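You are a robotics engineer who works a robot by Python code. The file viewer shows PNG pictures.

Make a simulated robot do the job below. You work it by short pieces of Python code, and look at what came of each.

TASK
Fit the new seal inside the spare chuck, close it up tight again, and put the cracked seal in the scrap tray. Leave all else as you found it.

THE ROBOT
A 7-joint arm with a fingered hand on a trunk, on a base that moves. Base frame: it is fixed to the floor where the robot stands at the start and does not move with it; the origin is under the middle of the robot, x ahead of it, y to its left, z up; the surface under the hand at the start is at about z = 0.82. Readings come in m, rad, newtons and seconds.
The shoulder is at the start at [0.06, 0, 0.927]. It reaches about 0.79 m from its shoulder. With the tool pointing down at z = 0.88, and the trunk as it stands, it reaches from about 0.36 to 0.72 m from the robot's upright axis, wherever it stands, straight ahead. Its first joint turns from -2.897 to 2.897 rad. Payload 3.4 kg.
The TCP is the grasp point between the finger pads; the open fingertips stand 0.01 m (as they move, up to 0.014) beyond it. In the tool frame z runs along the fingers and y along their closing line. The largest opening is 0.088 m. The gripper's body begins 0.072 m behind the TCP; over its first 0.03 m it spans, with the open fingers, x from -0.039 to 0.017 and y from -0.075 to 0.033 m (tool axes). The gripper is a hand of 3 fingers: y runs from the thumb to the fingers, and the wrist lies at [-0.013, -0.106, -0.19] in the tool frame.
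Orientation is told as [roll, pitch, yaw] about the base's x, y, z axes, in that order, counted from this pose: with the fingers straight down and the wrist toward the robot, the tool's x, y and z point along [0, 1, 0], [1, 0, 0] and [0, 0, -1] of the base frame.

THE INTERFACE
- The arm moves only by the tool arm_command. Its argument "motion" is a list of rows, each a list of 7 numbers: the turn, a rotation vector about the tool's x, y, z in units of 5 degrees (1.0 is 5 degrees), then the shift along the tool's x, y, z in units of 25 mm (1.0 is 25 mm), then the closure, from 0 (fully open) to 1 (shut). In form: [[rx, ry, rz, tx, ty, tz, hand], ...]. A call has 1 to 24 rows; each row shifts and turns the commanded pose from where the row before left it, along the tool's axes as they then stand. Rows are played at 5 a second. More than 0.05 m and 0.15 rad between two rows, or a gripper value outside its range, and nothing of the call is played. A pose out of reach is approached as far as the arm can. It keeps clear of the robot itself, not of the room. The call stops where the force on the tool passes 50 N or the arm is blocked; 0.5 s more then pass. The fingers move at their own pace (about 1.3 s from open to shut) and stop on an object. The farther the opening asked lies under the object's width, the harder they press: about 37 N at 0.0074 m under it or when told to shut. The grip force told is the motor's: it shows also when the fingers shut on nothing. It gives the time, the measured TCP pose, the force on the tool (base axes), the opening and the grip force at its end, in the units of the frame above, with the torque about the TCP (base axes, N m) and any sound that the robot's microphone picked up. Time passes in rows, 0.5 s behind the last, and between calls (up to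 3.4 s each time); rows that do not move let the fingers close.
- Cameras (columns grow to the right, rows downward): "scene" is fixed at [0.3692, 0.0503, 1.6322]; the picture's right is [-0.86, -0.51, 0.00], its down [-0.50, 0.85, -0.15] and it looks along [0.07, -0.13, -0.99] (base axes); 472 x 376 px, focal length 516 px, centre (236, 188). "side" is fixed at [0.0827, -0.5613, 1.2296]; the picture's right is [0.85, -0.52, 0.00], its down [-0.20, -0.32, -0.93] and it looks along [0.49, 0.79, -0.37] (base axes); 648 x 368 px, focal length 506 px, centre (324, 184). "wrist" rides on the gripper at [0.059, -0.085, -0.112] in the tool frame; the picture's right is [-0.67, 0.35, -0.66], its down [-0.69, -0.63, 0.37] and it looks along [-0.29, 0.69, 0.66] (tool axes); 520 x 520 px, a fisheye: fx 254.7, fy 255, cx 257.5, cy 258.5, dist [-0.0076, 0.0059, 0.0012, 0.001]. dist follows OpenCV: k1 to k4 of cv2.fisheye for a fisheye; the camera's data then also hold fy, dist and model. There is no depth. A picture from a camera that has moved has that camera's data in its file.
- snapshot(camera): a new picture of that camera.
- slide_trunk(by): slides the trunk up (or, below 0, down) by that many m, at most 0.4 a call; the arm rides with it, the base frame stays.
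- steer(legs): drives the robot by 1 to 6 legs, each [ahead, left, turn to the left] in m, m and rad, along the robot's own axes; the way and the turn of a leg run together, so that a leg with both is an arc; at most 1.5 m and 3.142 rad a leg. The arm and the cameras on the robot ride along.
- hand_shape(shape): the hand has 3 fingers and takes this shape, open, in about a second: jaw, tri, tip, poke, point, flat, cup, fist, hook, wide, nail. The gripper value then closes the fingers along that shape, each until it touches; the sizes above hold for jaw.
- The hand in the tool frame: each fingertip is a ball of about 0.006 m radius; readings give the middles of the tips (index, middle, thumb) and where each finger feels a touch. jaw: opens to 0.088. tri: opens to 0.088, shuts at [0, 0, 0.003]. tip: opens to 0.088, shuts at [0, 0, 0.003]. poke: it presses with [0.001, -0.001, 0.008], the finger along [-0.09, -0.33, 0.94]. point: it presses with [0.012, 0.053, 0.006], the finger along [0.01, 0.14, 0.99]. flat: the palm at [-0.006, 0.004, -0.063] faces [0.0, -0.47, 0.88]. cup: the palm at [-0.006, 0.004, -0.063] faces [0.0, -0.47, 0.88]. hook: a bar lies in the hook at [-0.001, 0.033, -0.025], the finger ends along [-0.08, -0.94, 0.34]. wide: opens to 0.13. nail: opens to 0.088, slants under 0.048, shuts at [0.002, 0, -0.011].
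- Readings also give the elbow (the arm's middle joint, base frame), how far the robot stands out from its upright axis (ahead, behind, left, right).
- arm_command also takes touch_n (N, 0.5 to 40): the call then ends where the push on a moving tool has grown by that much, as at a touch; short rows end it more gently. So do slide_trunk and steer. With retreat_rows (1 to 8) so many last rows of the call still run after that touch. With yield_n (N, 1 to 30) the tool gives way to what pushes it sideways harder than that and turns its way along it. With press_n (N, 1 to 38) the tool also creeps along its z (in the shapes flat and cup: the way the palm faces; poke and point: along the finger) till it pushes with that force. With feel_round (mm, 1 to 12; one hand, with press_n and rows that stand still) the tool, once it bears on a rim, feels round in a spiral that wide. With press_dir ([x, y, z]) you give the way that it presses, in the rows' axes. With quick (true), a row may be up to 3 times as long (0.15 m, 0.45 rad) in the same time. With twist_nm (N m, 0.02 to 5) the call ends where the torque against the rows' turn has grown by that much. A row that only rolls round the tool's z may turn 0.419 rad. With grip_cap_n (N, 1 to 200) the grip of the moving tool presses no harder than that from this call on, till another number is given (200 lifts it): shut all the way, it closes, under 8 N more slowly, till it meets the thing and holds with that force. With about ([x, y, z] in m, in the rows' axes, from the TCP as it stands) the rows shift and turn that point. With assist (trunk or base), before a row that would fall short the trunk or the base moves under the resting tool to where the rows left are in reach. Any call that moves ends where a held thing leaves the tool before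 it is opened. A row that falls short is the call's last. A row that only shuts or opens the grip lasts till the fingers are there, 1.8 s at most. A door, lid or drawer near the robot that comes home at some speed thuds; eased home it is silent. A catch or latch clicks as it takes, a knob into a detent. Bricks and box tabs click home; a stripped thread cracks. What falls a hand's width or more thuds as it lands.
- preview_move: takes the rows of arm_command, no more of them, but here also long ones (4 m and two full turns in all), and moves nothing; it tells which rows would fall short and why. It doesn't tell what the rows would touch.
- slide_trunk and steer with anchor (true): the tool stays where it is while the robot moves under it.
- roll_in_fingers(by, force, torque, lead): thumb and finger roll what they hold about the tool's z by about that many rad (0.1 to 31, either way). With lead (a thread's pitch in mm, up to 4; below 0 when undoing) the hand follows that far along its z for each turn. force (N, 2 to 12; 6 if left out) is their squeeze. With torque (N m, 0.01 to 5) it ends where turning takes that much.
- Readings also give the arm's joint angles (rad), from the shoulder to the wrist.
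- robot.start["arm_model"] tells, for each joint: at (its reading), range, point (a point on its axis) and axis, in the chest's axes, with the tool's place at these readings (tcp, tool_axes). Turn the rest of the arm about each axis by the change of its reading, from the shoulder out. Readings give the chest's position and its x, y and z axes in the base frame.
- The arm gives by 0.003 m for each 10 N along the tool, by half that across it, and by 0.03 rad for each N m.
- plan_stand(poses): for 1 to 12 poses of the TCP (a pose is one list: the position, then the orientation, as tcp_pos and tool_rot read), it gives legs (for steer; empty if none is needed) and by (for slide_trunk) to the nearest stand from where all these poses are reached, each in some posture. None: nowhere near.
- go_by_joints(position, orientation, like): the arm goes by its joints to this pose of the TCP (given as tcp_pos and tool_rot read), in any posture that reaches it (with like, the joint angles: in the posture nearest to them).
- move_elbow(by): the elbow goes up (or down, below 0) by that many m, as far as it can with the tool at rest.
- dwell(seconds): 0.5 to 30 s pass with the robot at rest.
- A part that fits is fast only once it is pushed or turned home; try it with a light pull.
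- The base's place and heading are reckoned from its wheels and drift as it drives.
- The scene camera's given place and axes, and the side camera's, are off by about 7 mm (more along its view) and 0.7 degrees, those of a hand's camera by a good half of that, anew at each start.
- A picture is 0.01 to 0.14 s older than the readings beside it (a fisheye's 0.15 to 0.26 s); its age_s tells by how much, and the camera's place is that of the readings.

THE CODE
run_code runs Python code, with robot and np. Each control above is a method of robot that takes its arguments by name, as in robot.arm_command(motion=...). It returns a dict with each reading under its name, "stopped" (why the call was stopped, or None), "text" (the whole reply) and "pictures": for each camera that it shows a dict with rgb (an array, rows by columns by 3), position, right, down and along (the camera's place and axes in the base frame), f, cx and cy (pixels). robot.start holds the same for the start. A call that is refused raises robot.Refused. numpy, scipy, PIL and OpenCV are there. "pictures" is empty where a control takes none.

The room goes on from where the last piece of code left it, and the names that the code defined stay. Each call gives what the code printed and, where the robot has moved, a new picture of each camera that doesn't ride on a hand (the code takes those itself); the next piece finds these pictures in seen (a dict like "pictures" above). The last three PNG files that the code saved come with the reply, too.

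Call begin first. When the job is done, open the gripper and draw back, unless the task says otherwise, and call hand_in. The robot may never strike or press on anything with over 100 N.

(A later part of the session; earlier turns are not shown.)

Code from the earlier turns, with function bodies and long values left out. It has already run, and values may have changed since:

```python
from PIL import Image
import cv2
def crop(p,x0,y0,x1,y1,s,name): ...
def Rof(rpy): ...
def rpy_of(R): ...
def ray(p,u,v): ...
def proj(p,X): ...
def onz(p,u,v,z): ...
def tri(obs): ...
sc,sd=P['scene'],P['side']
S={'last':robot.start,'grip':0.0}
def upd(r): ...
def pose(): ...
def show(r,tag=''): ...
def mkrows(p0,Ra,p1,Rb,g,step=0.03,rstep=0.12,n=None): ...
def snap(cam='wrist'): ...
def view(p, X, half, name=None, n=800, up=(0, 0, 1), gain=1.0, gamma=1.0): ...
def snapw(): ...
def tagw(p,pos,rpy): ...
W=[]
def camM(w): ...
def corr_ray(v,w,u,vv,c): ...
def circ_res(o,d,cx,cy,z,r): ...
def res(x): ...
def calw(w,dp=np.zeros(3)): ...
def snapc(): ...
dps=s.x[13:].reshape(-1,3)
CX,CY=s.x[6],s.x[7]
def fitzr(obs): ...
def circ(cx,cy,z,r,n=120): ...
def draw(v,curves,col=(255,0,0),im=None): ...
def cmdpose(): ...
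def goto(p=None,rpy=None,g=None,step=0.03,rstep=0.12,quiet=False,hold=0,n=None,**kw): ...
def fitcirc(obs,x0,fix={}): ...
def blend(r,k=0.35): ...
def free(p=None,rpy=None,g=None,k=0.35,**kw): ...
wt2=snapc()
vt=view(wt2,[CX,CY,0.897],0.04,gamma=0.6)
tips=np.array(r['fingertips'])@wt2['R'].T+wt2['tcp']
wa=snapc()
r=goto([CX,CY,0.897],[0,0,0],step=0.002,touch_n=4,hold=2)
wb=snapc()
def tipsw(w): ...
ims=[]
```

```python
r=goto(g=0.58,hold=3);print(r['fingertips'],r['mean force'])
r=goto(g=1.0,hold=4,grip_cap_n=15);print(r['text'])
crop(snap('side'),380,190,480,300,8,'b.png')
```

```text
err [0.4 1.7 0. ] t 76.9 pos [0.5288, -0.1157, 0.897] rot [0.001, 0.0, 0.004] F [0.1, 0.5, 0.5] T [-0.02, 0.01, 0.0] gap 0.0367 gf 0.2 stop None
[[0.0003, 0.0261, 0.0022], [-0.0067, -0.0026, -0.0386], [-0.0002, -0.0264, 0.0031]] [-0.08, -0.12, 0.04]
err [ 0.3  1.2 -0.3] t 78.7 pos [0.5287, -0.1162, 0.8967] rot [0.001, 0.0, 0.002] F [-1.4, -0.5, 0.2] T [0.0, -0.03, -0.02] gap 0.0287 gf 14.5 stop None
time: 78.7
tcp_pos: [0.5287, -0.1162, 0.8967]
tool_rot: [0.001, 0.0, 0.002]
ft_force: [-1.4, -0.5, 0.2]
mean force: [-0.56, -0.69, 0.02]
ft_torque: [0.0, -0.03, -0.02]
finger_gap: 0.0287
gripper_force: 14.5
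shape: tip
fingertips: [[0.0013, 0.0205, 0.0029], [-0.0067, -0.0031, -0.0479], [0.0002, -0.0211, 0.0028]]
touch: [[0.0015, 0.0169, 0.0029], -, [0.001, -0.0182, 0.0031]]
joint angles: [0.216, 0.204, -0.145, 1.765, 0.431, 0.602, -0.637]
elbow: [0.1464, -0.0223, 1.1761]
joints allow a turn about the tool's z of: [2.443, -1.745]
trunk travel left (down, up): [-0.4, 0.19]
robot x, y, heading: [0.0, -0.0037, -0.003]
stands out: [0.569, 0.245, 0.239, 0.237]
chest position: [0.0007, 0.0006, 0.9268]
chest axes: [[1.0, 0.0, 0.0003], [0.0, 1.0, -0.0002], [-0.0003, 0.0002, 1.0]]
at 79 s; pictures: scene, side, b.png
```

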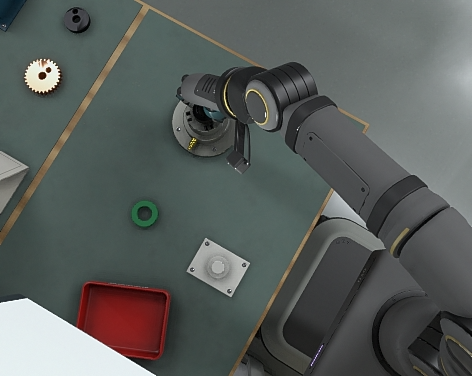

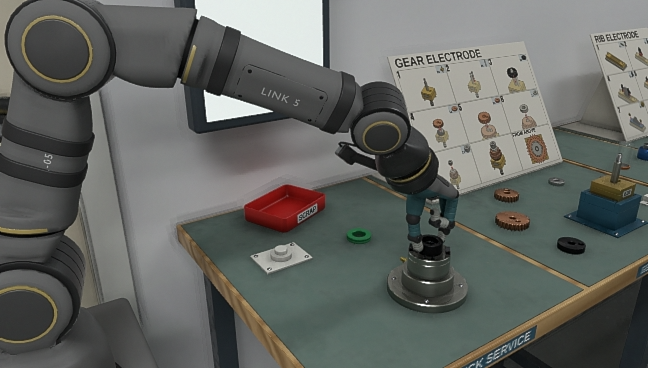

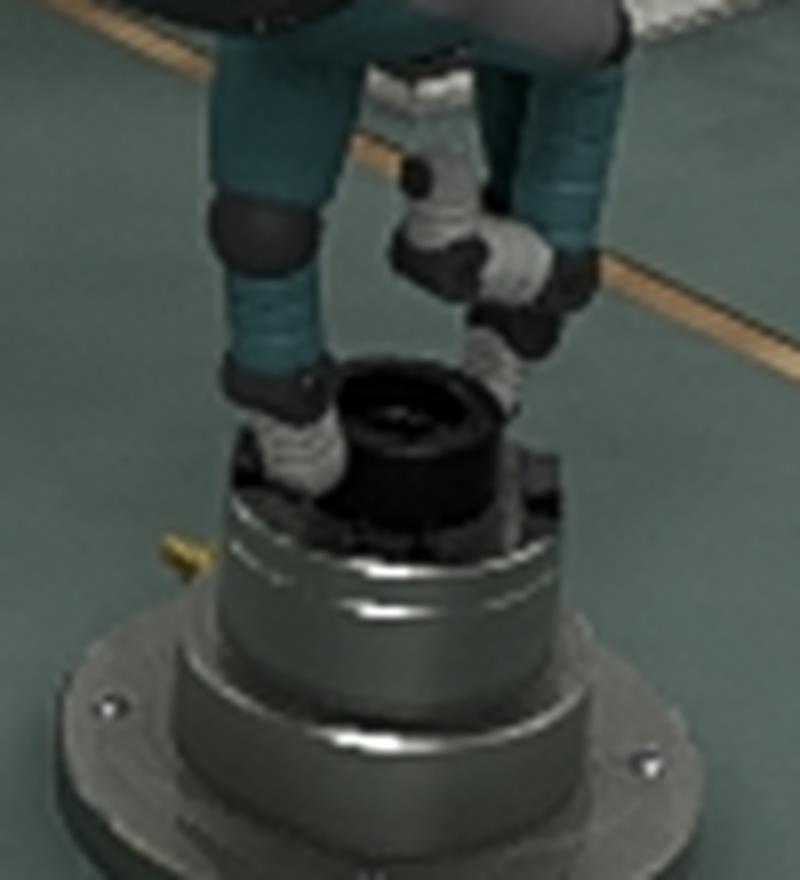

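```python
r=goto(g=1.0,hold=3,grip_cap_n=200);print(r['fingertips'],r.get('touch'))
def brief(r):
    print(r['time'],r['tcp_pos'],r['tool_rot'],'F',r.get('mean force',r['ft_force']),'T',r['ft_torque'],'gap',r['finger_gap'],'gf',r['gripper_force'],'touch',r.get('touch'),r['stopped'],[l for l in r['text'].split('\n') if 'sound' in l or 'heard' in l])
for y in (0.06,0.12,0.2,0.3):
    r=goto(None,[0,0,y],rstep=0.03,hold=2,quiet=True,twist_nm=1.0);brief(r)
    if r['stopped']:break
wq=snapc();view(wq,[CX,CY,0.893],0.05,'a.png',gamma=0.6,n=700);
```

```text
err [-1.9  1.5 -0.2] t 79.6 pos [0.5265, -0.1159, 0.8968] rot [0.001, 0.0, 0.004] F [-3.2, 1.1, 0.5] T [0.01, -0.01, 0.02] gap 0.0228 gf 37.4 stop None
[[-0.0002, 0.0205, 0.0033], [-0.0074, -0.0023, -0.0491], [0.0009, -0.0198, 0.003]] [[0.0, 0.0164, 0.0026], None, [-0.0001, -0.0173, 0.0028]]
80.5 [0.5266, -0.1161, 0.8967] [-0.005, -0.001, 0.059] F [-3.87, -0.37, 0.28] T [0.0, 0.02, -0.07] gap 0.0225 gf 36.6 touch [[-0.0009, 0.0179, 0.003], None, [0.0013, -0.0172, 0.0033]] None []
81.4 [0.5267, -0.1164, 0.8969] [-0.004, 0.001, 0.117] F [-3.34, 0.0, -0.1] T [0.04, 0.03, -0.08] gap 0.0225 gf 36.7 touch [[0.0001, 0.0186, 0.0026], None, [0.0008, -0.0162, 0.0039]] None []
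82.5 [0.5261, -0.1158, 0.8967] [-0.004, 0.002, 0.197] F [-3.77, 0.18, 0.64] T [0.01, 0.02, -0.09] gap 0.0225 gf 37.2 touch [[-0.0011, 0.0173, 0.0033], None, [-0.0002, -0.016, 0.0024]] None []
83.8 [0.5264, -0.1159, 0.896] [-0.005, 0.001, 0.3] F [-4.58, -0.34, 0.22] T [0.02, -0.04, -0.07] gap 0.0238 gf 37.2 touch [[0.001, 0.018, 0.0035], None, [-0.0028, -0.0176, 0.002]] None []
at 84 s; pictures: scene, side, a.png
```

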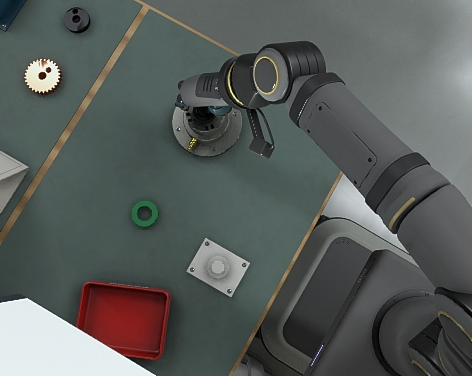

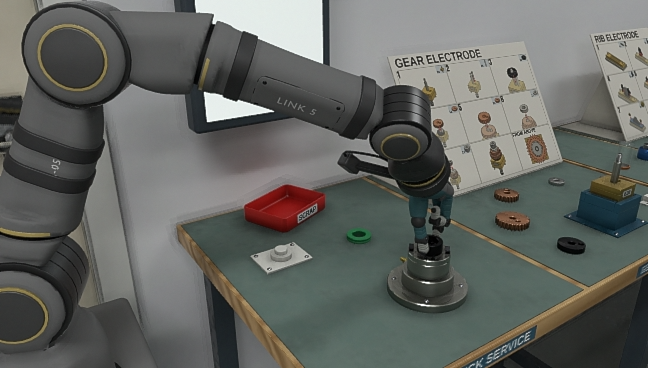

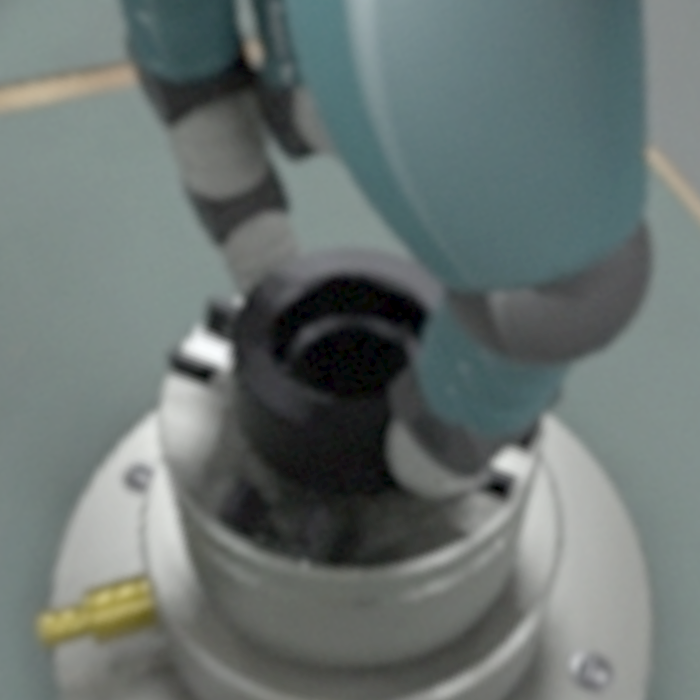

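```python
r=goto(g=0.52,hold=3,quiet=True);brief(r)
r=free([CX,CY,0.897],[0,0,0])
r=upd(robot.roll_in_fingers(by=-3.14,force=8,lead=-1.5));print(r['text']);S['cmd']=None
wq=snapc();v=view(wq,[CX,CY,0.893],0.05,gamma=0.6,n=700);Image.fromarray(draw(v,[circ(CX,CY,0.897,0.0168)])).save('a.png')
crop(snap('side'),380,190,480,300,8,'b.png')
```

```text
86.6 [0.5262, -0.1162, 0.8957] [-0.005, 0.002, 0.301] F [-0.21, 0.3, 0.14] T [0.0, 0.01, 0.03] gap 0.0425 gf 0.0 touch None None []
err [1.2 1.7 0.6] t 87.9 pos [0.5296, -0.1157, 0.8976] rot [-0.001, 0.003, 0.0] F [0.3, 0.9, 1.0] T [0.01, 0.0, 0.01] gap 0.0425 gf 0.0 stop None
time: 107.0
tcp_pos: [0.5293, -0.1155, 0.8981]
tool_rot: [0.001, 0.002, 1.048]
ft_force: [0.6, -0.5, 0.1]
mean force: [-0.22, 0.23, -0.07]
ft_torque: [0.01, -0.03, 0.01]
finger_gap: 0.0394
gripper_force: 0.1
shape: tip
fingertips: [[-0.0001, 0.0258, 0.0028], [-0.0068, -0.0026, -0.0401], [-0.0002, -0.027, 0.0018]]
joint angles: [0.518, 0.565, 0.08, 1.248, 0.621, 1.332, -1.653]
elbow: [0.2052, -0.078, 1.1303]
trunk travel left (down, up): [-0.4, 0.19]
robot x, y, heading: [0.0, -0.0037, -0.003]
stands out: [0.563, 0.245, 0.239, 0.275]
chest position: [0.0009, 0.0006, 0.9268]
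chest axes: [[1.0, 0.0, 0.0001], [0.0, 1.0, -0.0002], [-0.0001, 0.0002, 1.0]]
fingers rolled: -3.142
strokes: 2
at 107 s; pictures: scene, side, a.png, b.png
```

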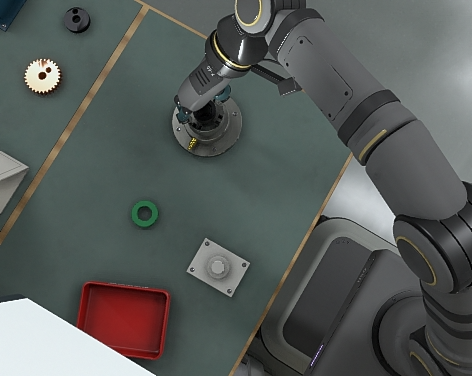

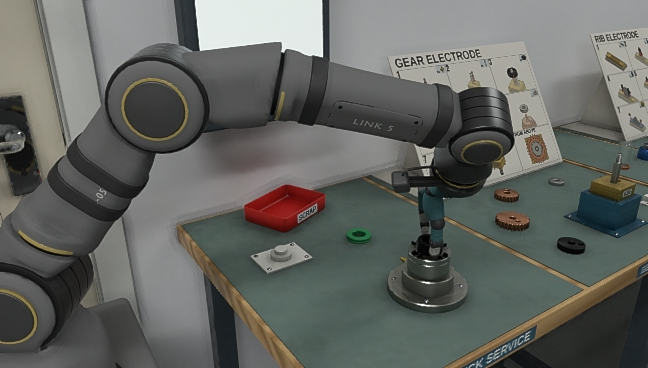

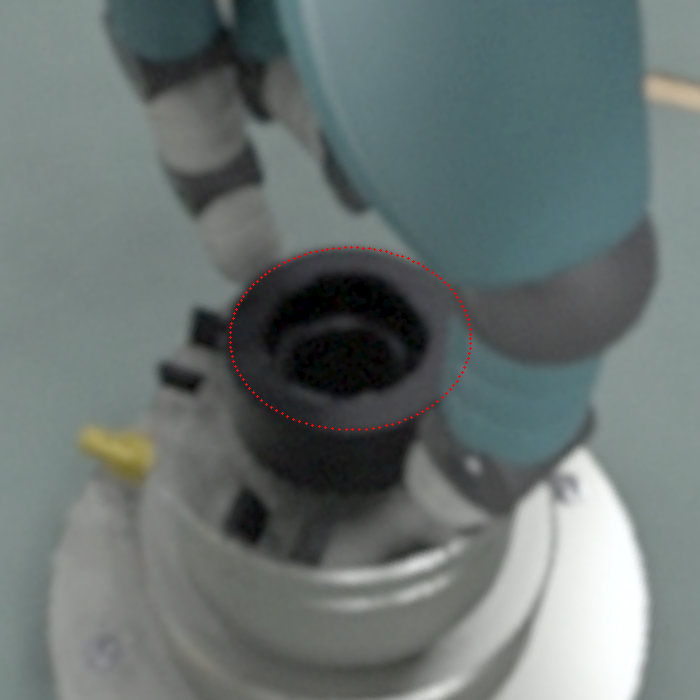

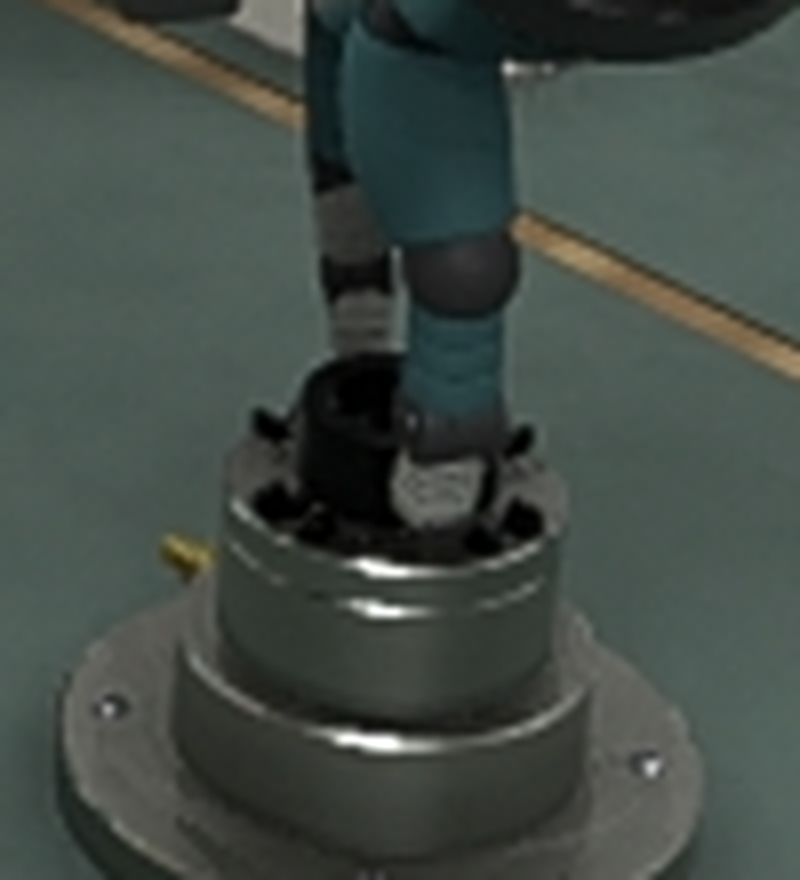

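```python
free(None,None,g=0.4,hold=3)
free([CX,CY,0.93],[0,0,1.048])
free([0.5446,-0.1418,0.9306],[0,0,0],hold=3)
wr=snapc()
def topview(w,z,c=None,half=0.04,n=600,gamma=0.6):
    c=(CX,CY) if c is None else c
    uu,vv=np.meshgrid(np.arange(n)-n/2,np.arange(n)-n/2)
    k=2*half/n
    pts=np.stack([c[0]-vv.ravel()*k,c[1]-uu.ravel()*k,np.full(n*n,z)],-1)
    m=proj(w,pts).reshape(n,n,2).astype(np.float32)
    im=cv2.remap(w['rgb'],m[...,0],m[...,1],cv2.INTER_CUBIC)
    im=(255*(im/255.)**gamma).astype(np.uint8)
    cv2.drawMarker(im,(n//2,n//2),(255,0,0),cv2.MARKER_CROSS,20,1)
    return im
W0c=calw(W[0],dps[4])
Image.fromarray(np.hstack([topview(W0c,0.884),topview(wr,0.884)])).save('a.png')
sd2=snap('side');sc2=snap('scene')
def cr(p,b,s): return np.array(Image.fromarray(p['rgb']).crop(b).resize(((b[2]-b[0])*s,(b[3]-b[1])*s),Image.LANCZOS))
Image.fromarray(np.hstack([cr(sd,(395,220,465,295),9),cr(sd2,(395,220,465,295),9)])).save('b.png')
```

```text
err [0. 0. 0.] t 108.4 pos [0.5293, -0.1155, 0.8981] rot [0.001, 0.002, 1.048] F [-0.3, 0.4, 0.6] T [-0.01, 0.0, -0.01] gap 0.0522 gf 0.1 stop None
err [-1.5 -1.1  0.3] t 109.4 pos [0.5269, -0.1185, 0.9303] rot [0.0, 0.0, 1.046] F [0.3, 0.5, 0.2] T [-0.01, 0.0, -0.03] gap 0.0522 gf 0.0 stop None
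err [ 0.  -0.1  0. ] t 112.0 pos [0.5446, -0.1419, 0.9306] rot [0.002, -0.006, 0.001] F [-0.7, -0.6, 0.1] T [0.01, 0.0, 0.0] gap 0.0524 gf 0.1 stop None
at 112 s; pictures: scene, side, a.png, b.png
```

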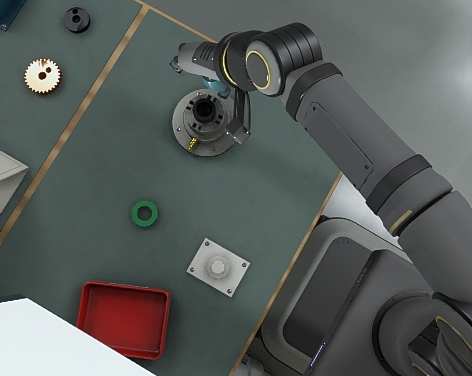

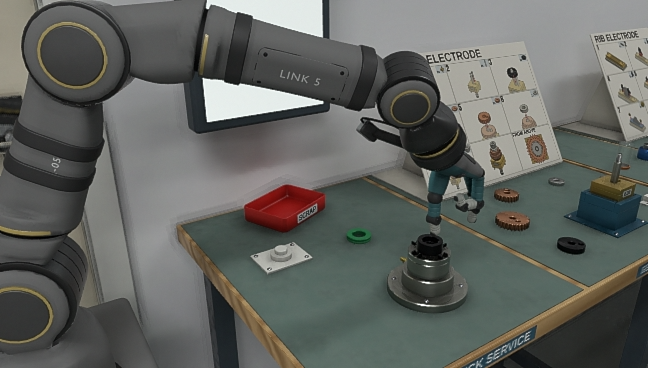

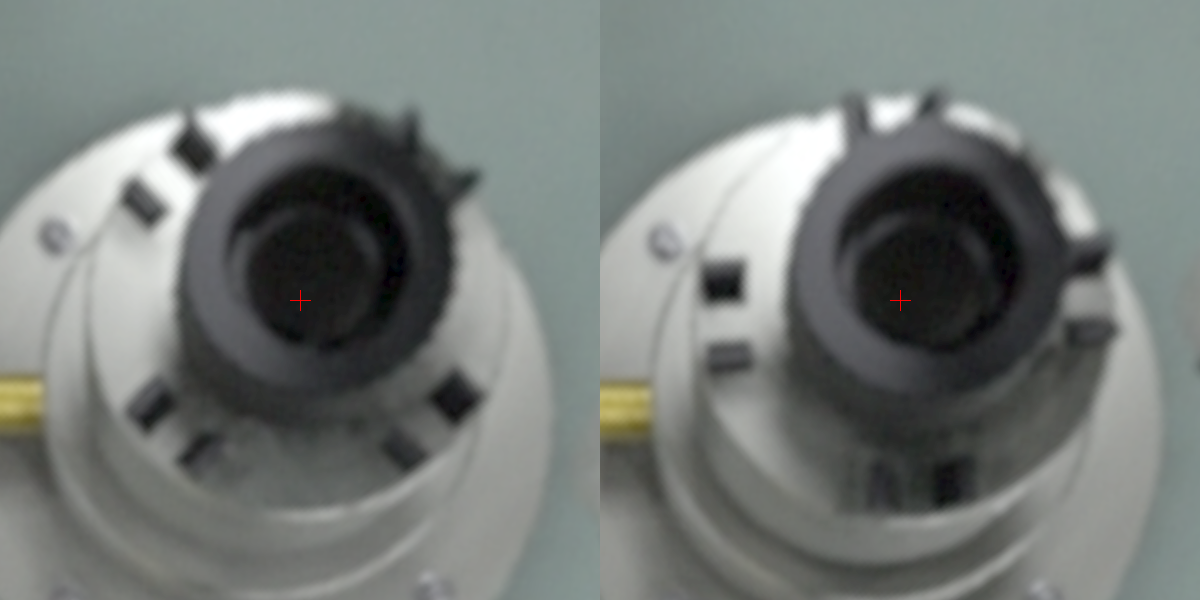

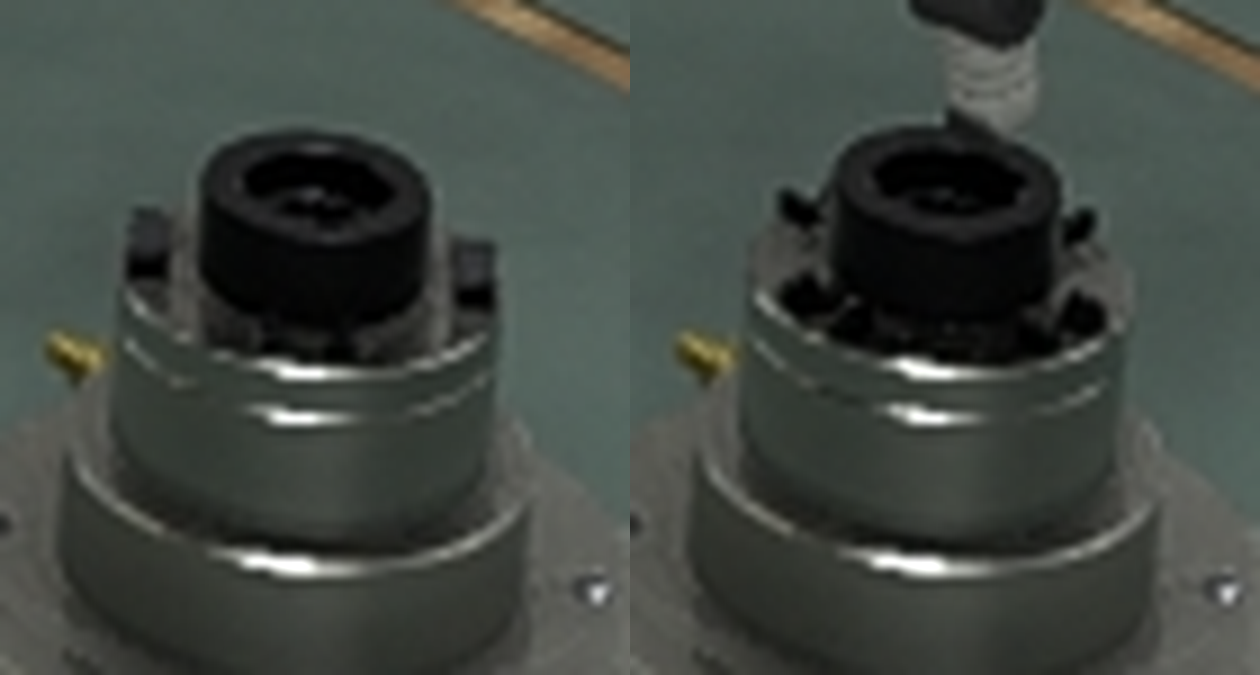

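```python
free([CX,CY,0.92],[0,0,-0.52])
r=free([CX,CY,0.8998],[0,0,-0.52],step=0.005,g=0.5)
r=upd(robot.roll_in_fingers(by=-6.28,force=8,lead=-1.5));print(r['text']);S['cmd']=None
wq=snapc();v=view(wq,[CX,CY,0.893],0.05,gamma=0.6,n=700);Image.fromarray(draw(v,[circ(CX,CY,0.897,0.0168)])).save('a.png')
sd2=snap('side');Image.fromarray(np.hstack([cr(sd,(395,210,465,295),8),cr(sd2,(395,210,465,295),8)])).save('b.png')
```

```text
err [-0.6 -1.3  0.7] t 113.6 pos [0.5278, -0.1187, 0.9207] rot [0.005, -0.006, -0.521] F [-0.8, 0.3, 0.8] T [0.0, 0.03, 0.0] gap 0.0524 gf 0.0 stop None
err [-0.7  1.   1.6] t 115.1 pos [0.5277, -0.1164, 0.9014] rot [0.003, -0.006, -0.52] F [0.4, 0.2, -0.4] T [0.03, -0.03, -0.01] gap 0.0439 gf 0.1 stop None
time: 162.1
tcp_pos: [0.5276, -0.1161, 0.9034]
tool_rot: [-0.002, 0.004, -0.525]
ft_force: [0.2, -0.3, -0.5]
mean force: [0.07, -0.23, -0.22]
ft_torque: [0.03, 0.0, 0.02]
finger_gap: 0.0406
gripper_force: 0.1
shape: tip
fingertips: [[-0.0001, 0.0262, 0.0043], [-0.0071, -0.0043, -0.0406], [0.0002, -0.0266, 0.0027]]
joint angles: [-0.03, 0.175, -0.251, 1.784, -0.264, 0.593, 0.492]
elbow: [0.1391, -0.0062, 1.174]
trunk travel left (down, up): [-0.4, 0.19]
robot x, y, heading: [0.0, -0.0037, -0.003]
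stands out: [0.571, 0.245, 0.239, 0.237]
chest position: [0.0007, 0.0008, 0.9268]
chest axes: [[1.0, 0.0, 0.0003], [0.0, 1.0, -0.0004], [-0.0003, 0.0004, 1.0]]
fingers rolled: -6.283
strokes: 6
at 162 s; pictures: scene, side, a.png, b.png
```

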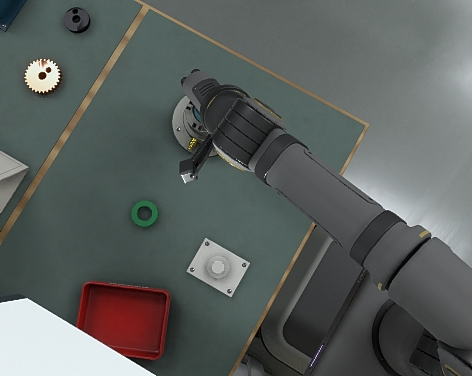

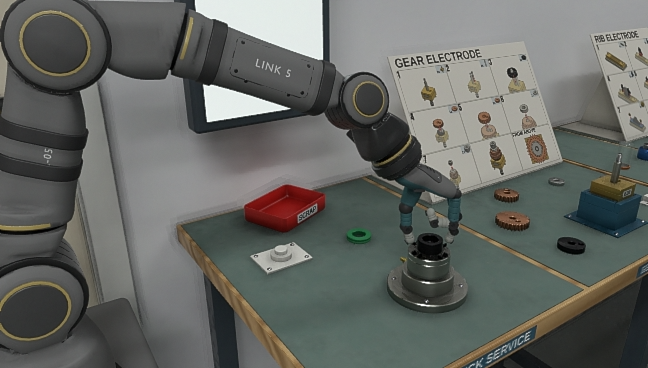

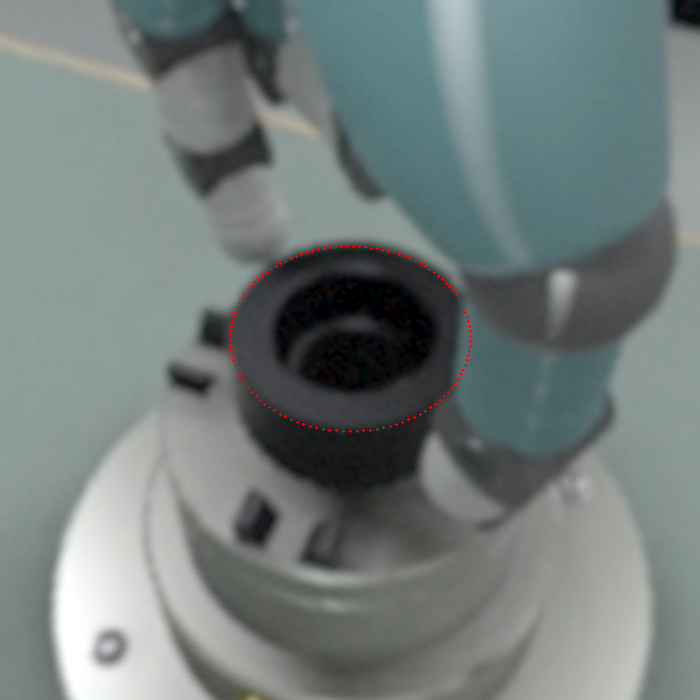

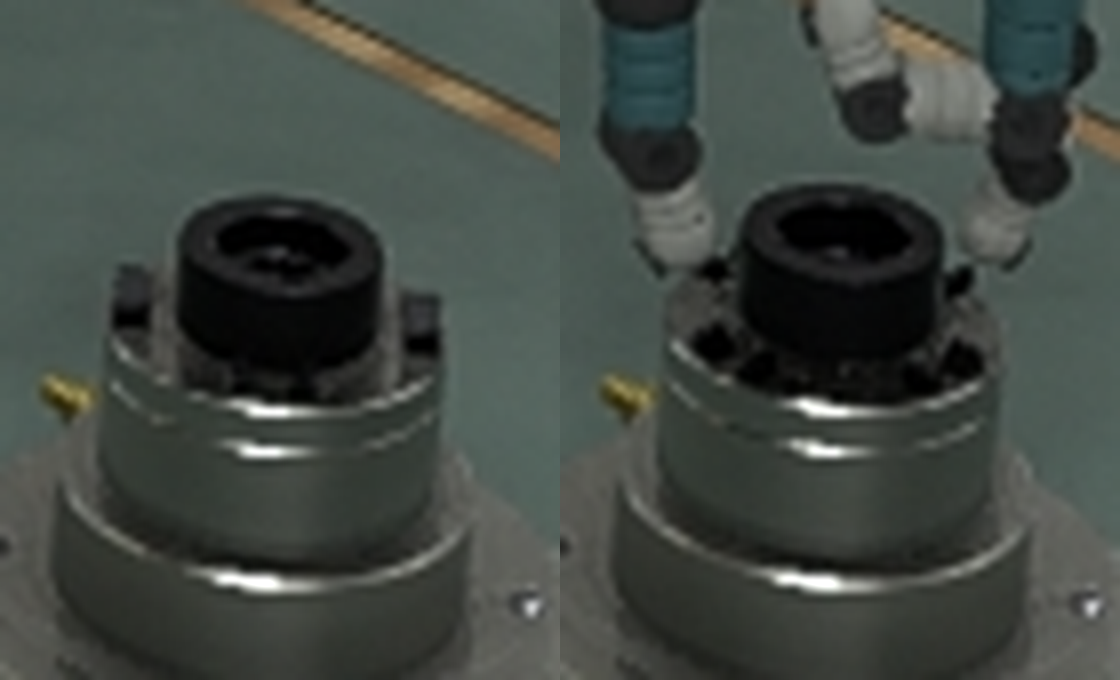

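```python
r=free([CX,CY+0.0005,0.9005],[0,0,-0.52],g=0.5)
r=upd(robot.roll_in_fingers(by=-9.42,force=8,lead=-1.5));print(r['text']);S['cmd']=None
wq=snapc();v=view(wq,[CX,CY,0.893],0.05,gamma=0.6,n=700);Image.fromarray(draw(v,[circ(CX,CY,0.897,0.0168)])).save('a.png')
sd2=snap('side');Image.fromarray(np.hstack([cr(sd,(395,210,465,295),8),cr(sd2,(395,210,465,295),8)])).save('b.png')
```

```text
err [-0.1  0.3  0.3] t 162.8 pos [0.5283, -0.1166, 0.9008] rot [-0.002, 0.007, -0.523] F [0.3, -0.6, 1.0] T [0.01, 0.02, 0.02] gap 0.0434 gf 0.0 stop None
time: 211.7
tcp_pos: [0.5288, -0.1178, 0.9087]
tool_rot: [-0.015, 0.0, -0.533]
ft_force: [0.1, 0.6, -0.8]
ft_torque: [0.0, -0.01, -0.02]
finger_gap: 0.0292
gripper_force: 7.4
shape: tip
fingertips: [[0.0001, 0.0202, 0.0026], [-0.0075, -0.001, -0.0497], [0.0013, -0.0215, 0.0035]]
touch: [[-0.0001, 0.0173, 0.0028], -, [0.0004, -0.0179, 0.0027]]
joint angles: [-0.012, 0.175, -0.227, 1.766, -0.298, 0.614, 0.522]
elbow: [0.1379, -0.0093, 1.1735]
trunk travel left (down, up): [-0.4, 0.19]
robot x, y, heading: [0.0, -0.0037, -0.003]
stands out: [0.569, 0.245, 0.239, 0.237]
chest position: [0.0008, 0.0008, 0.9268]
chest axes: [[1.0, 0.0, 0.0002], [0.0, 1.0, -0.0004], [-0.0002, 0.0004, 1.0]]
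fingers rolled: -9.425
strokes: 5
stopped: it has come off its thread and is still held
at 212 s; pictures: scene, side, a.png, b.png
```

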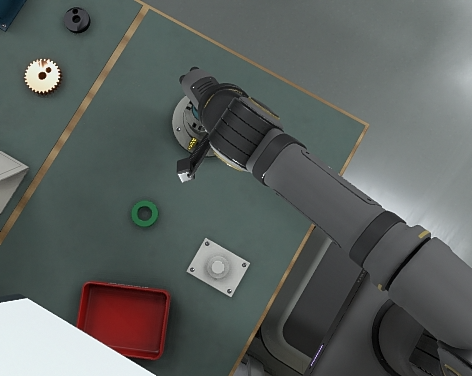

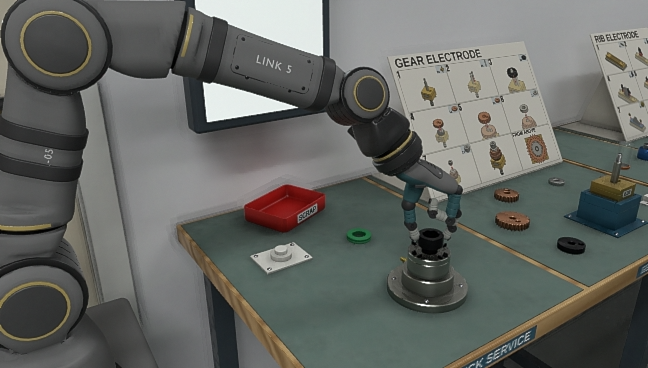

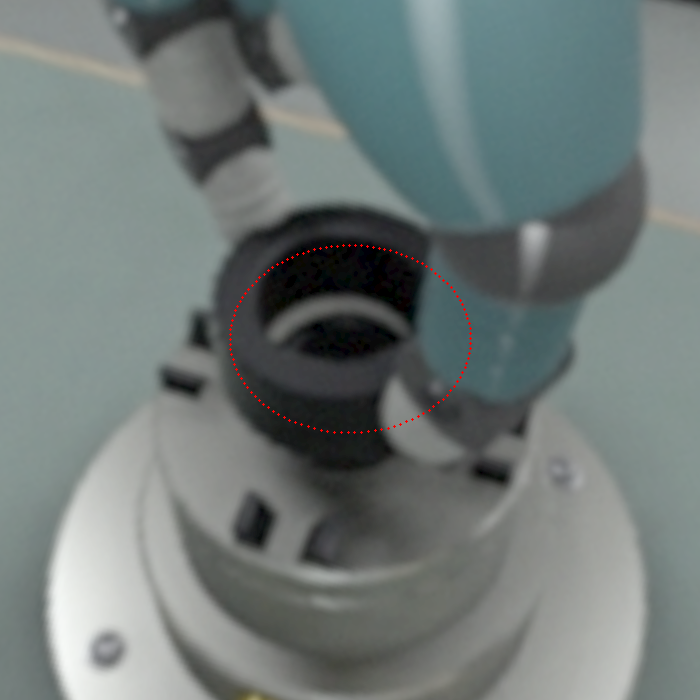

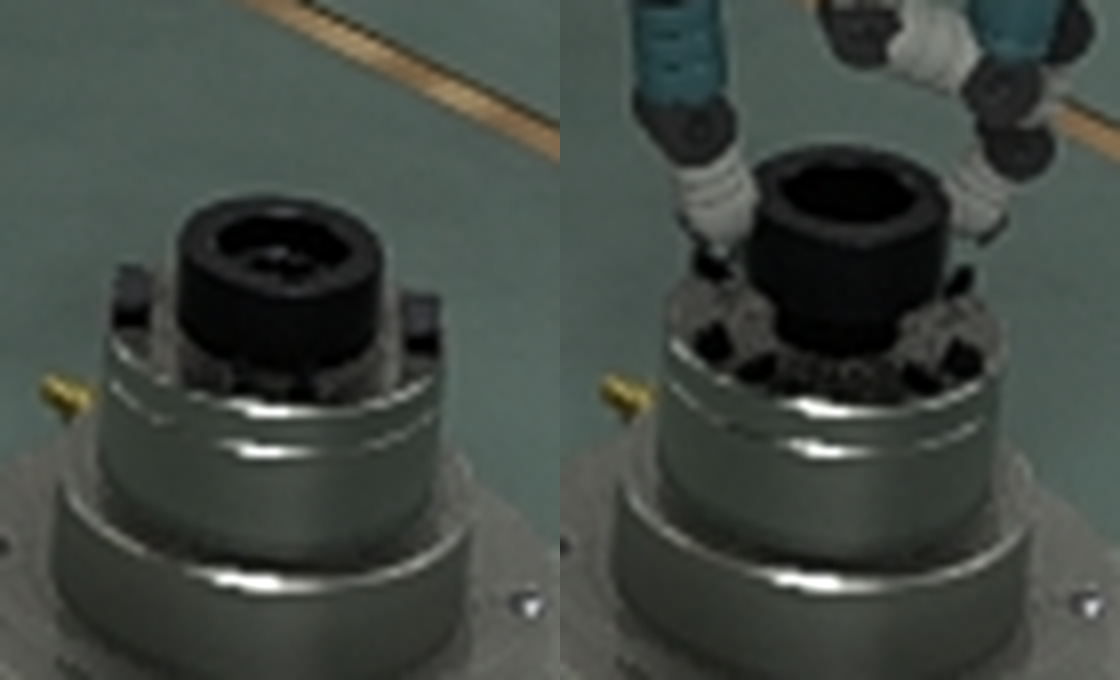

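```python
p,R=pose()
r=goto(p+[0,0,0.004],g=1.0,step=0.002,grip_cap_n=12,hold=2,quiet=True);brief(r)
r=goto(p+[0,0,0.035],g=1.0,step=0.003,touch_n=6,hold=2,quiet=True);brief(r)
wq=snapc();v=view(wq,[CX,CY,0.905],0.06,gamma=0.6,n=700);Image.fromarray(v['rgb']).save('a.png')
sd2=snap('side');Image.fromarray(cr(sd2,(385,180,475,295),8)).save('b.png')
```

```text
212.8 [0.5304, -0.1182, 0.9114] [-0.015, 0.0, -0.533] F [-0.27, 0.06, -0.08] T [0.01, 0.02, 0.0] gap 0.0277 gf 11.5 touch [[0.0001, 0.0172, 0.0028], None, [0.0001, -0.018, 0.0029]] None []
215.6 [0.5299, -0.1167, 0.9424] [-0.015, 0.0, -0.533] F [-0.36, 0.09, -0.79] T [0.0, -0.03, 0.01] gap 0.0274 gf 12.1 touch [[-0.0007, 0.0166, 0.0029], None, [-0.0009, -0.0182, 0.0024]] None []
at 216 s; pictures: scene, side, a.png, b.png
```

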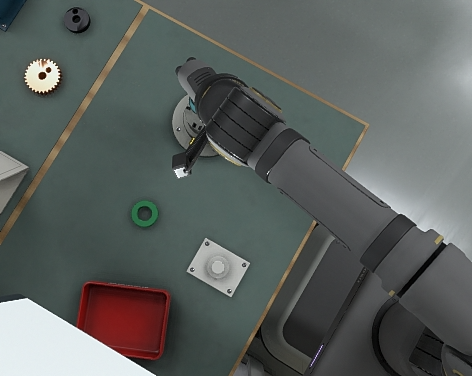

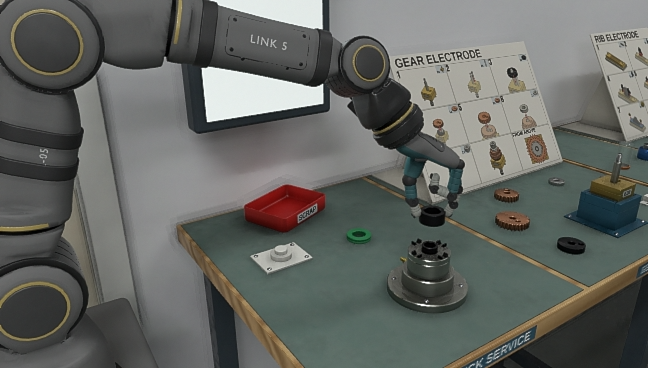

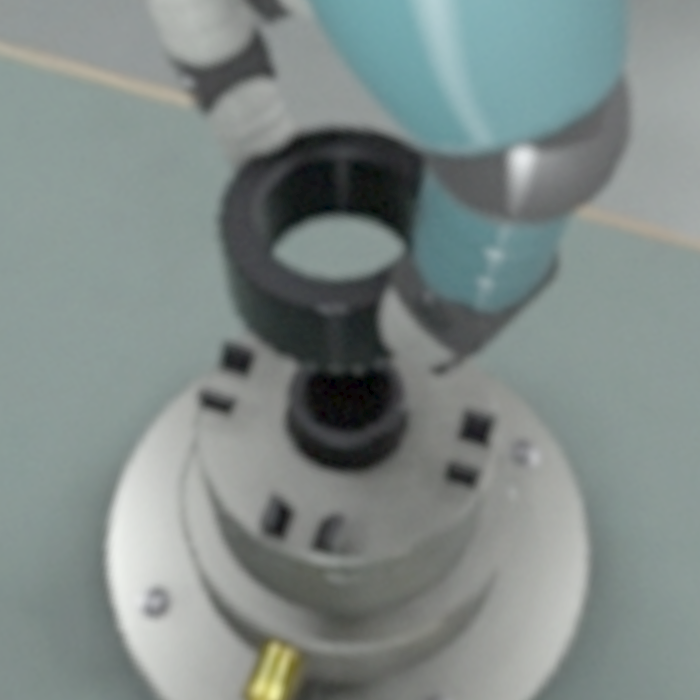

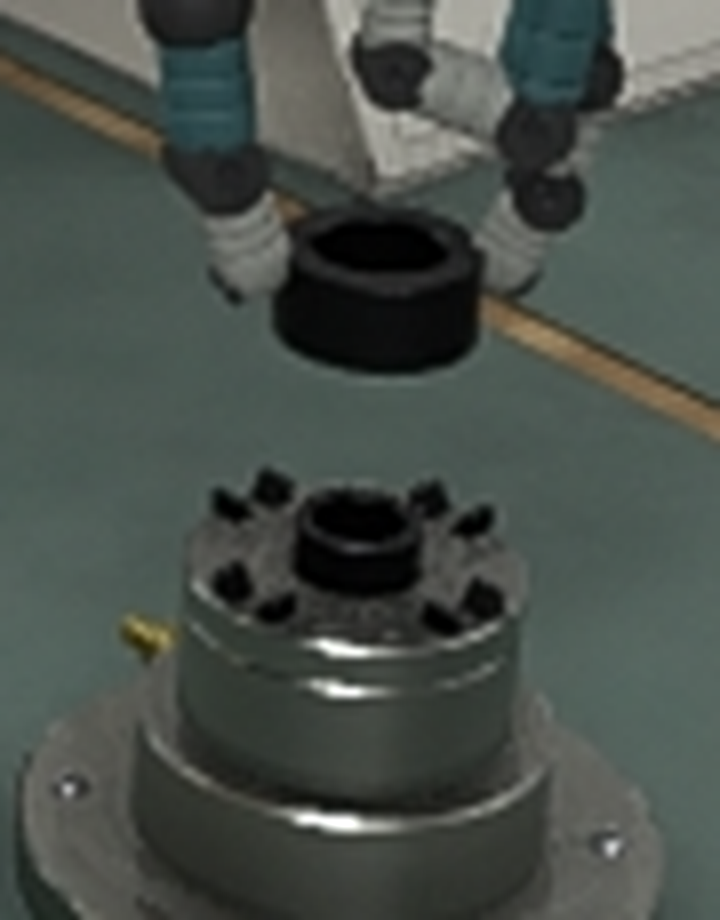

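```python
NUT=np.array([0.515,-0.012])
free([NUT[0],NUT[1],0.945],[0,0,-0.3],step=0.02)
free([NUT[0],NUT[1],0.85],[0,0,-0.3],step=0.02)
r=goto([NUT[0],NUT[1],0.83],step=0.001,touch_n=2.5);brief(r)
r=upd(robot.dwell(seconds=0.6));brief(r)
wq=snapc();v=view(wq,[NUT[0],NUT[1],0.83],0.05,gamma=0.6,n=700);Image.fromarray(v['rgb']).save('a.png')
```

```text
err [ 0.2  1.6 -0.3] t 217.4 pos [0.5152, -0.0104, 0.9447] rot [-0.001, 0.003, -0.299] F [-1.1, -0.2, -0.1] T [0.02, 0.0, 0.04] gap 0.0274 gf 11.8 stop None
err [-0.3  0.8 -0.8] t 219.0 pos [0.5147, -0.0112, 0.8492] rot [-0.001, 0.005, -0.299] F [-0.3, 0.3, -1.1] T [0.03, -0.01, 0.01] gap 0.0274 gf 11.5 stop None
err [0.5 1.8 5.2] t 222.9 pos [0.5155, -0.0102, 0.8352] rot [0.0, 0.003, -0.299] F [-0.3, 0.1, 1.4] T [-0.02, 0.04, -0.02] gap 0.0274 gf 12.1 stop stopped in row 17: the force on the tool changed by as much as was asked; the commanded pose now lies on the row's line, as far along as the tool got
222.9 [0.5155, -0.0102, 0.8352] [0.0, 0.003, -0.299] F [-0.3, 0.1, 1.4] T [-0.02, 0.04, -0.02] gap 0.0274 gf 12.1 touch [[-0.0001, 0.0175, 0.0025], None, [-0.0007, -0.0181, 0.003]] stopped in row 17: the force on the tool changed by as much as was asked; the commanded pose now lies on the row's line, as far along as the tool got []
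223.5 [0.5155, -0.0102, 0.8352] [0.0, 0.003, -0.299] F [-0.6, 1.3, 0.61] T [-0.03, 0.01, 0.01] gap 0.0274 gf 11.7 touch [[0.0001, 0.0169, 0.0027], None, [-0.0014, -0.0183, 0.0027]] None []
at 224 s; pictures: scene, side, a.png
```

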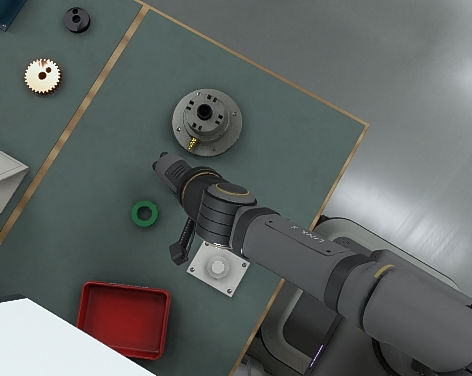

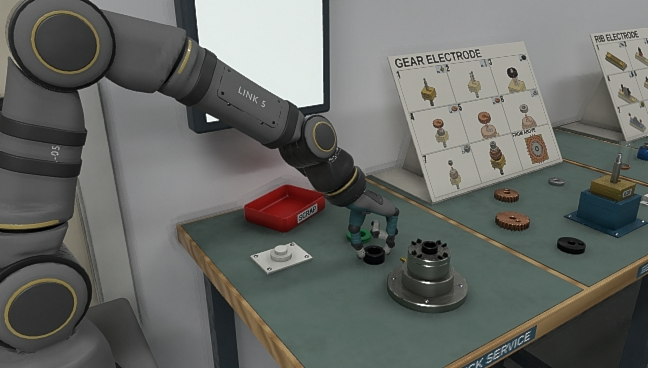

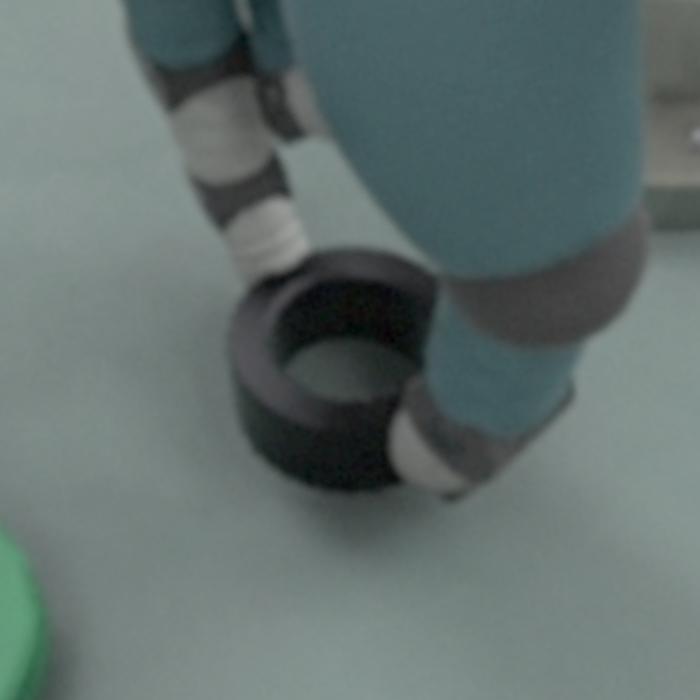

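```python
r=goto(g=0.45,hold=4,quiet=True);brief(r)
p,R=pose()
free([p[0],p[1],0.87],[0,0,-0.3],step=0.01,k=0.5)
wn=snapc()
free([p[0],p[1],0.93],[0,0,-0.3])
r=upd(robot.hand_shape(shape='jaw'));S['grip']=0
free([0.55,-0.20,0.95],[0,-0.3,0])
free([0.55,-0.20,0.885],[0,-0.6,0],hold=3)
w5=snapc()
v5=view(w5,[CX,CY,0.872],0.045,'b.png',gamma=0.6,n=900)
Image.fromarray(topview(wn,0.835,c=NUT)).save('a.png')
```

```text
225.4 [0.5152, -0.0098, 0.835] [0.0, 0.003, -0.299] F [0.07, 0.07, 0.17] T [0.02, 0.0, 0.01] gap 0.0507 gf 0.0 touch None None []
err [-0.3 -0.4  0.5] t 227.0 pos [0.5149, -0.0102, 0.8705] rot [0.001, -0.007, -0.301] F [0.3, -0.2, -0.6] T [-0.02, 0.02, -0.02] gap 0.0507 gf 0.0 stop None
err [-2.1 -1.   0.9] t 227.9 pos [0.5131, -0.0108, 0.9309] rot [-0.001, -0.007, -0.301] F [-0.3, 0.2, -0.1] T [-0.02, 0.0, -0.02] gap 0.0507 gf 0.0 stop None
err [-0.2 -0.3 -1.4] t 230.9 pos [0.5498, -0.2003, 0.9486] rot [0.003, -0.3, 0.0] F [-0.1, -0.1, -0.7] T [0.01, 0.02, -0.02] gap 0.081 gf 0.0 stop None
err [ 0.4 -0.2  0.3] t 232.4 pos [0.5504, -0.2002, 0.8853] rot [0.002, -0.596, 0.002] F [0.1, 0.4, -0.1] T [0.0, 0.02, 0.0] gap 0.081 gf 0.1 stop None
at 232 s; pictures: scene, side, b.png, a.png
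```

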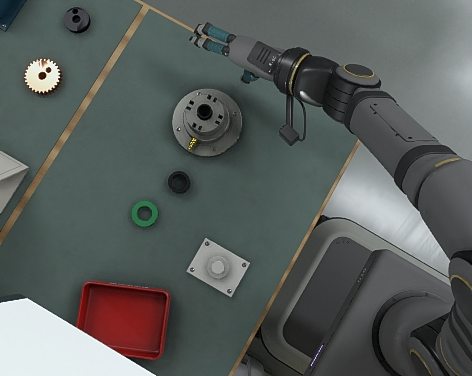

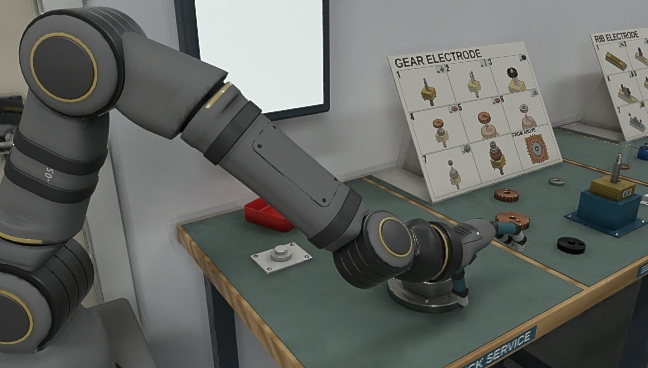

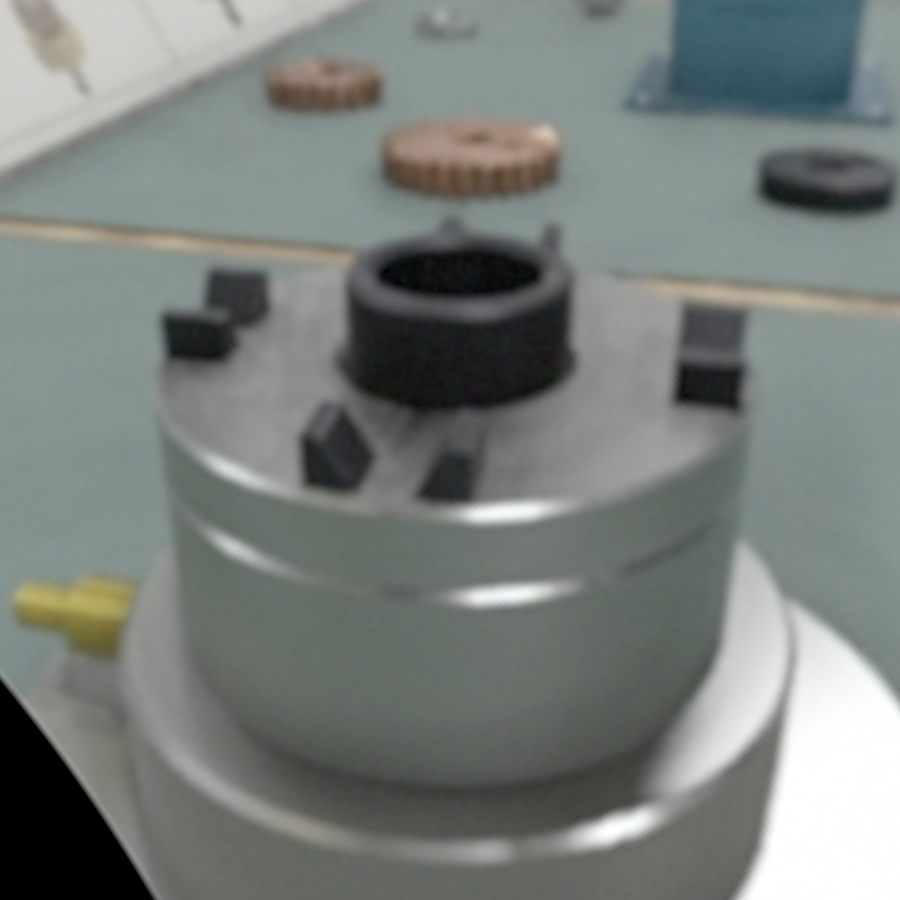

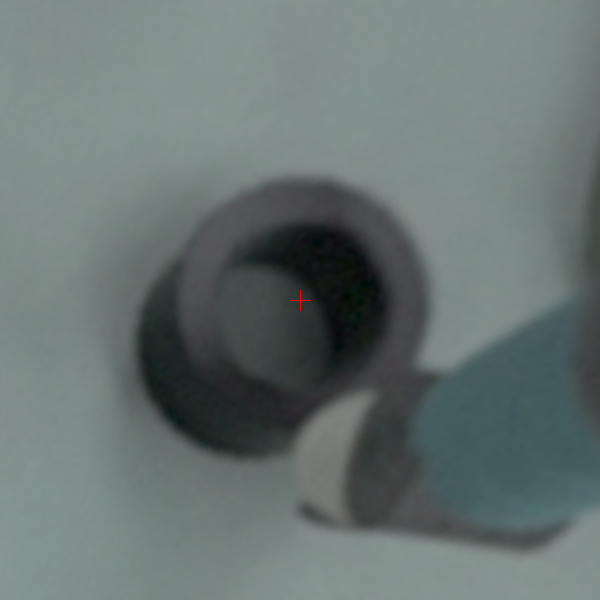

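```python
free([0.55,-0.20,0.95],[0,-0.3,0])
r=free([CX,CY,0.93],[0,0,-0.3]);print(r['fingertips'])
r=free([CX,CY,0.90],[0,0,-0.3],step=0.015)
r=goto([CX,CY,0.873],[0,0,-0.3],step=0.004,touch_n=4,hold=2);brief(r);print(r['fingertips'])
r=goto(g=0.25,hold=3,quiet=True);brief(r)
r=goto(g=1.0,hold=4,grip_cap_n=20,quiet=True);brief(r);print(r['fingertips'])
wq=snapc();v=view(wq,[CX,CY,0.875],0.06,gamma=0.6,n=700);Image.fromarray(v['rgb']).save('a.png')
sd2=snap('side');Image.fromarray(cr(sd2,(385,200,475,305),8)).save('b.png')
```

```text
err [ 0.4 -0.6 -0.1] t 235.7 pos [0.5504, -0.2006, 0.9499] rot [-0.002, -0.298, 0.002] F [0.3, 0.0, 1.0] T [-0.01, 0.0, -0.03] gap 0.081 gf 0.1 stop None
err [ 1.1 -0.8 -1.5] t 237.1 pos [0.5295, -0.1182, 0.9285] rot [0.0, 0.001, -0.299] F [-0.4, -0.6, -0.3] T [0.06, 0.0, 0.0] gap 0.081 gf 0.0 stop None
[[0.0038, 0.0503, 0.0026], [-0.0088, 0.0502, 0.0041], [-0.0007, -0.0501, 0.0005]]
err [1.8 0.7 1. ] t 238.1 pos [0.5302, -0.1167, 0.901] rot [0.0, 0.001, -0.299] F [-0.6, 0.6, 0.2] T [0.01, 0.02, 0.01] gap 0.081 gf 0.1 stop None
err [-0.3  0.6  1. ] t 240.1 pos [0.5281, -0.1168, 0.874] rot [0.0, 0.001, -0.299] F [-0.3, -0.6, 0.3] T [0.02, 0.0, 0.06] gap 0.081 gf 0.1 stop None
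240.1 [0.5281, -0.1168, 0.874] [0.0, 0.001, -0.299] F [0.3, -0.02, 0.37] T [0.02, 0.0, 0.06] gap 0.081 gf 0.1 touch None None []
[[0.0038, 0.0503, 0.0026], [-0.0088, 0.0502, 0.0041], [-0.0007, -0.0501, 0.0005]]
241.6 [0.5282, -0.1168, 0.874] [0.0, 0.001, -0.299] F [0.05, 0.03, -0.06] T [0.0, 0.0, 0.02] gap 0.0651 gf 0.0 touch None None []
243.6 [0.5278, -0.1167, 0.8739] [-0.001, 0.003, -0.296] F [-0.93, 0.07, -0.1] T [0.0, 0.0, -0.03] gap 0.0471 gf 20.0 touch [[0.0047, 0.0295, 0.0032], [-0.0098, 0.0285, 0.0027], [0.0002, -0.0283, 0.0021]] None []
[[0.0052, 0.0324, 0.003], [-0.0101, 0.0308, 0.0037], [0.0003, -0.032, 0.002]]
at 244 s; pictures: scene, side, a.png, b.png
```

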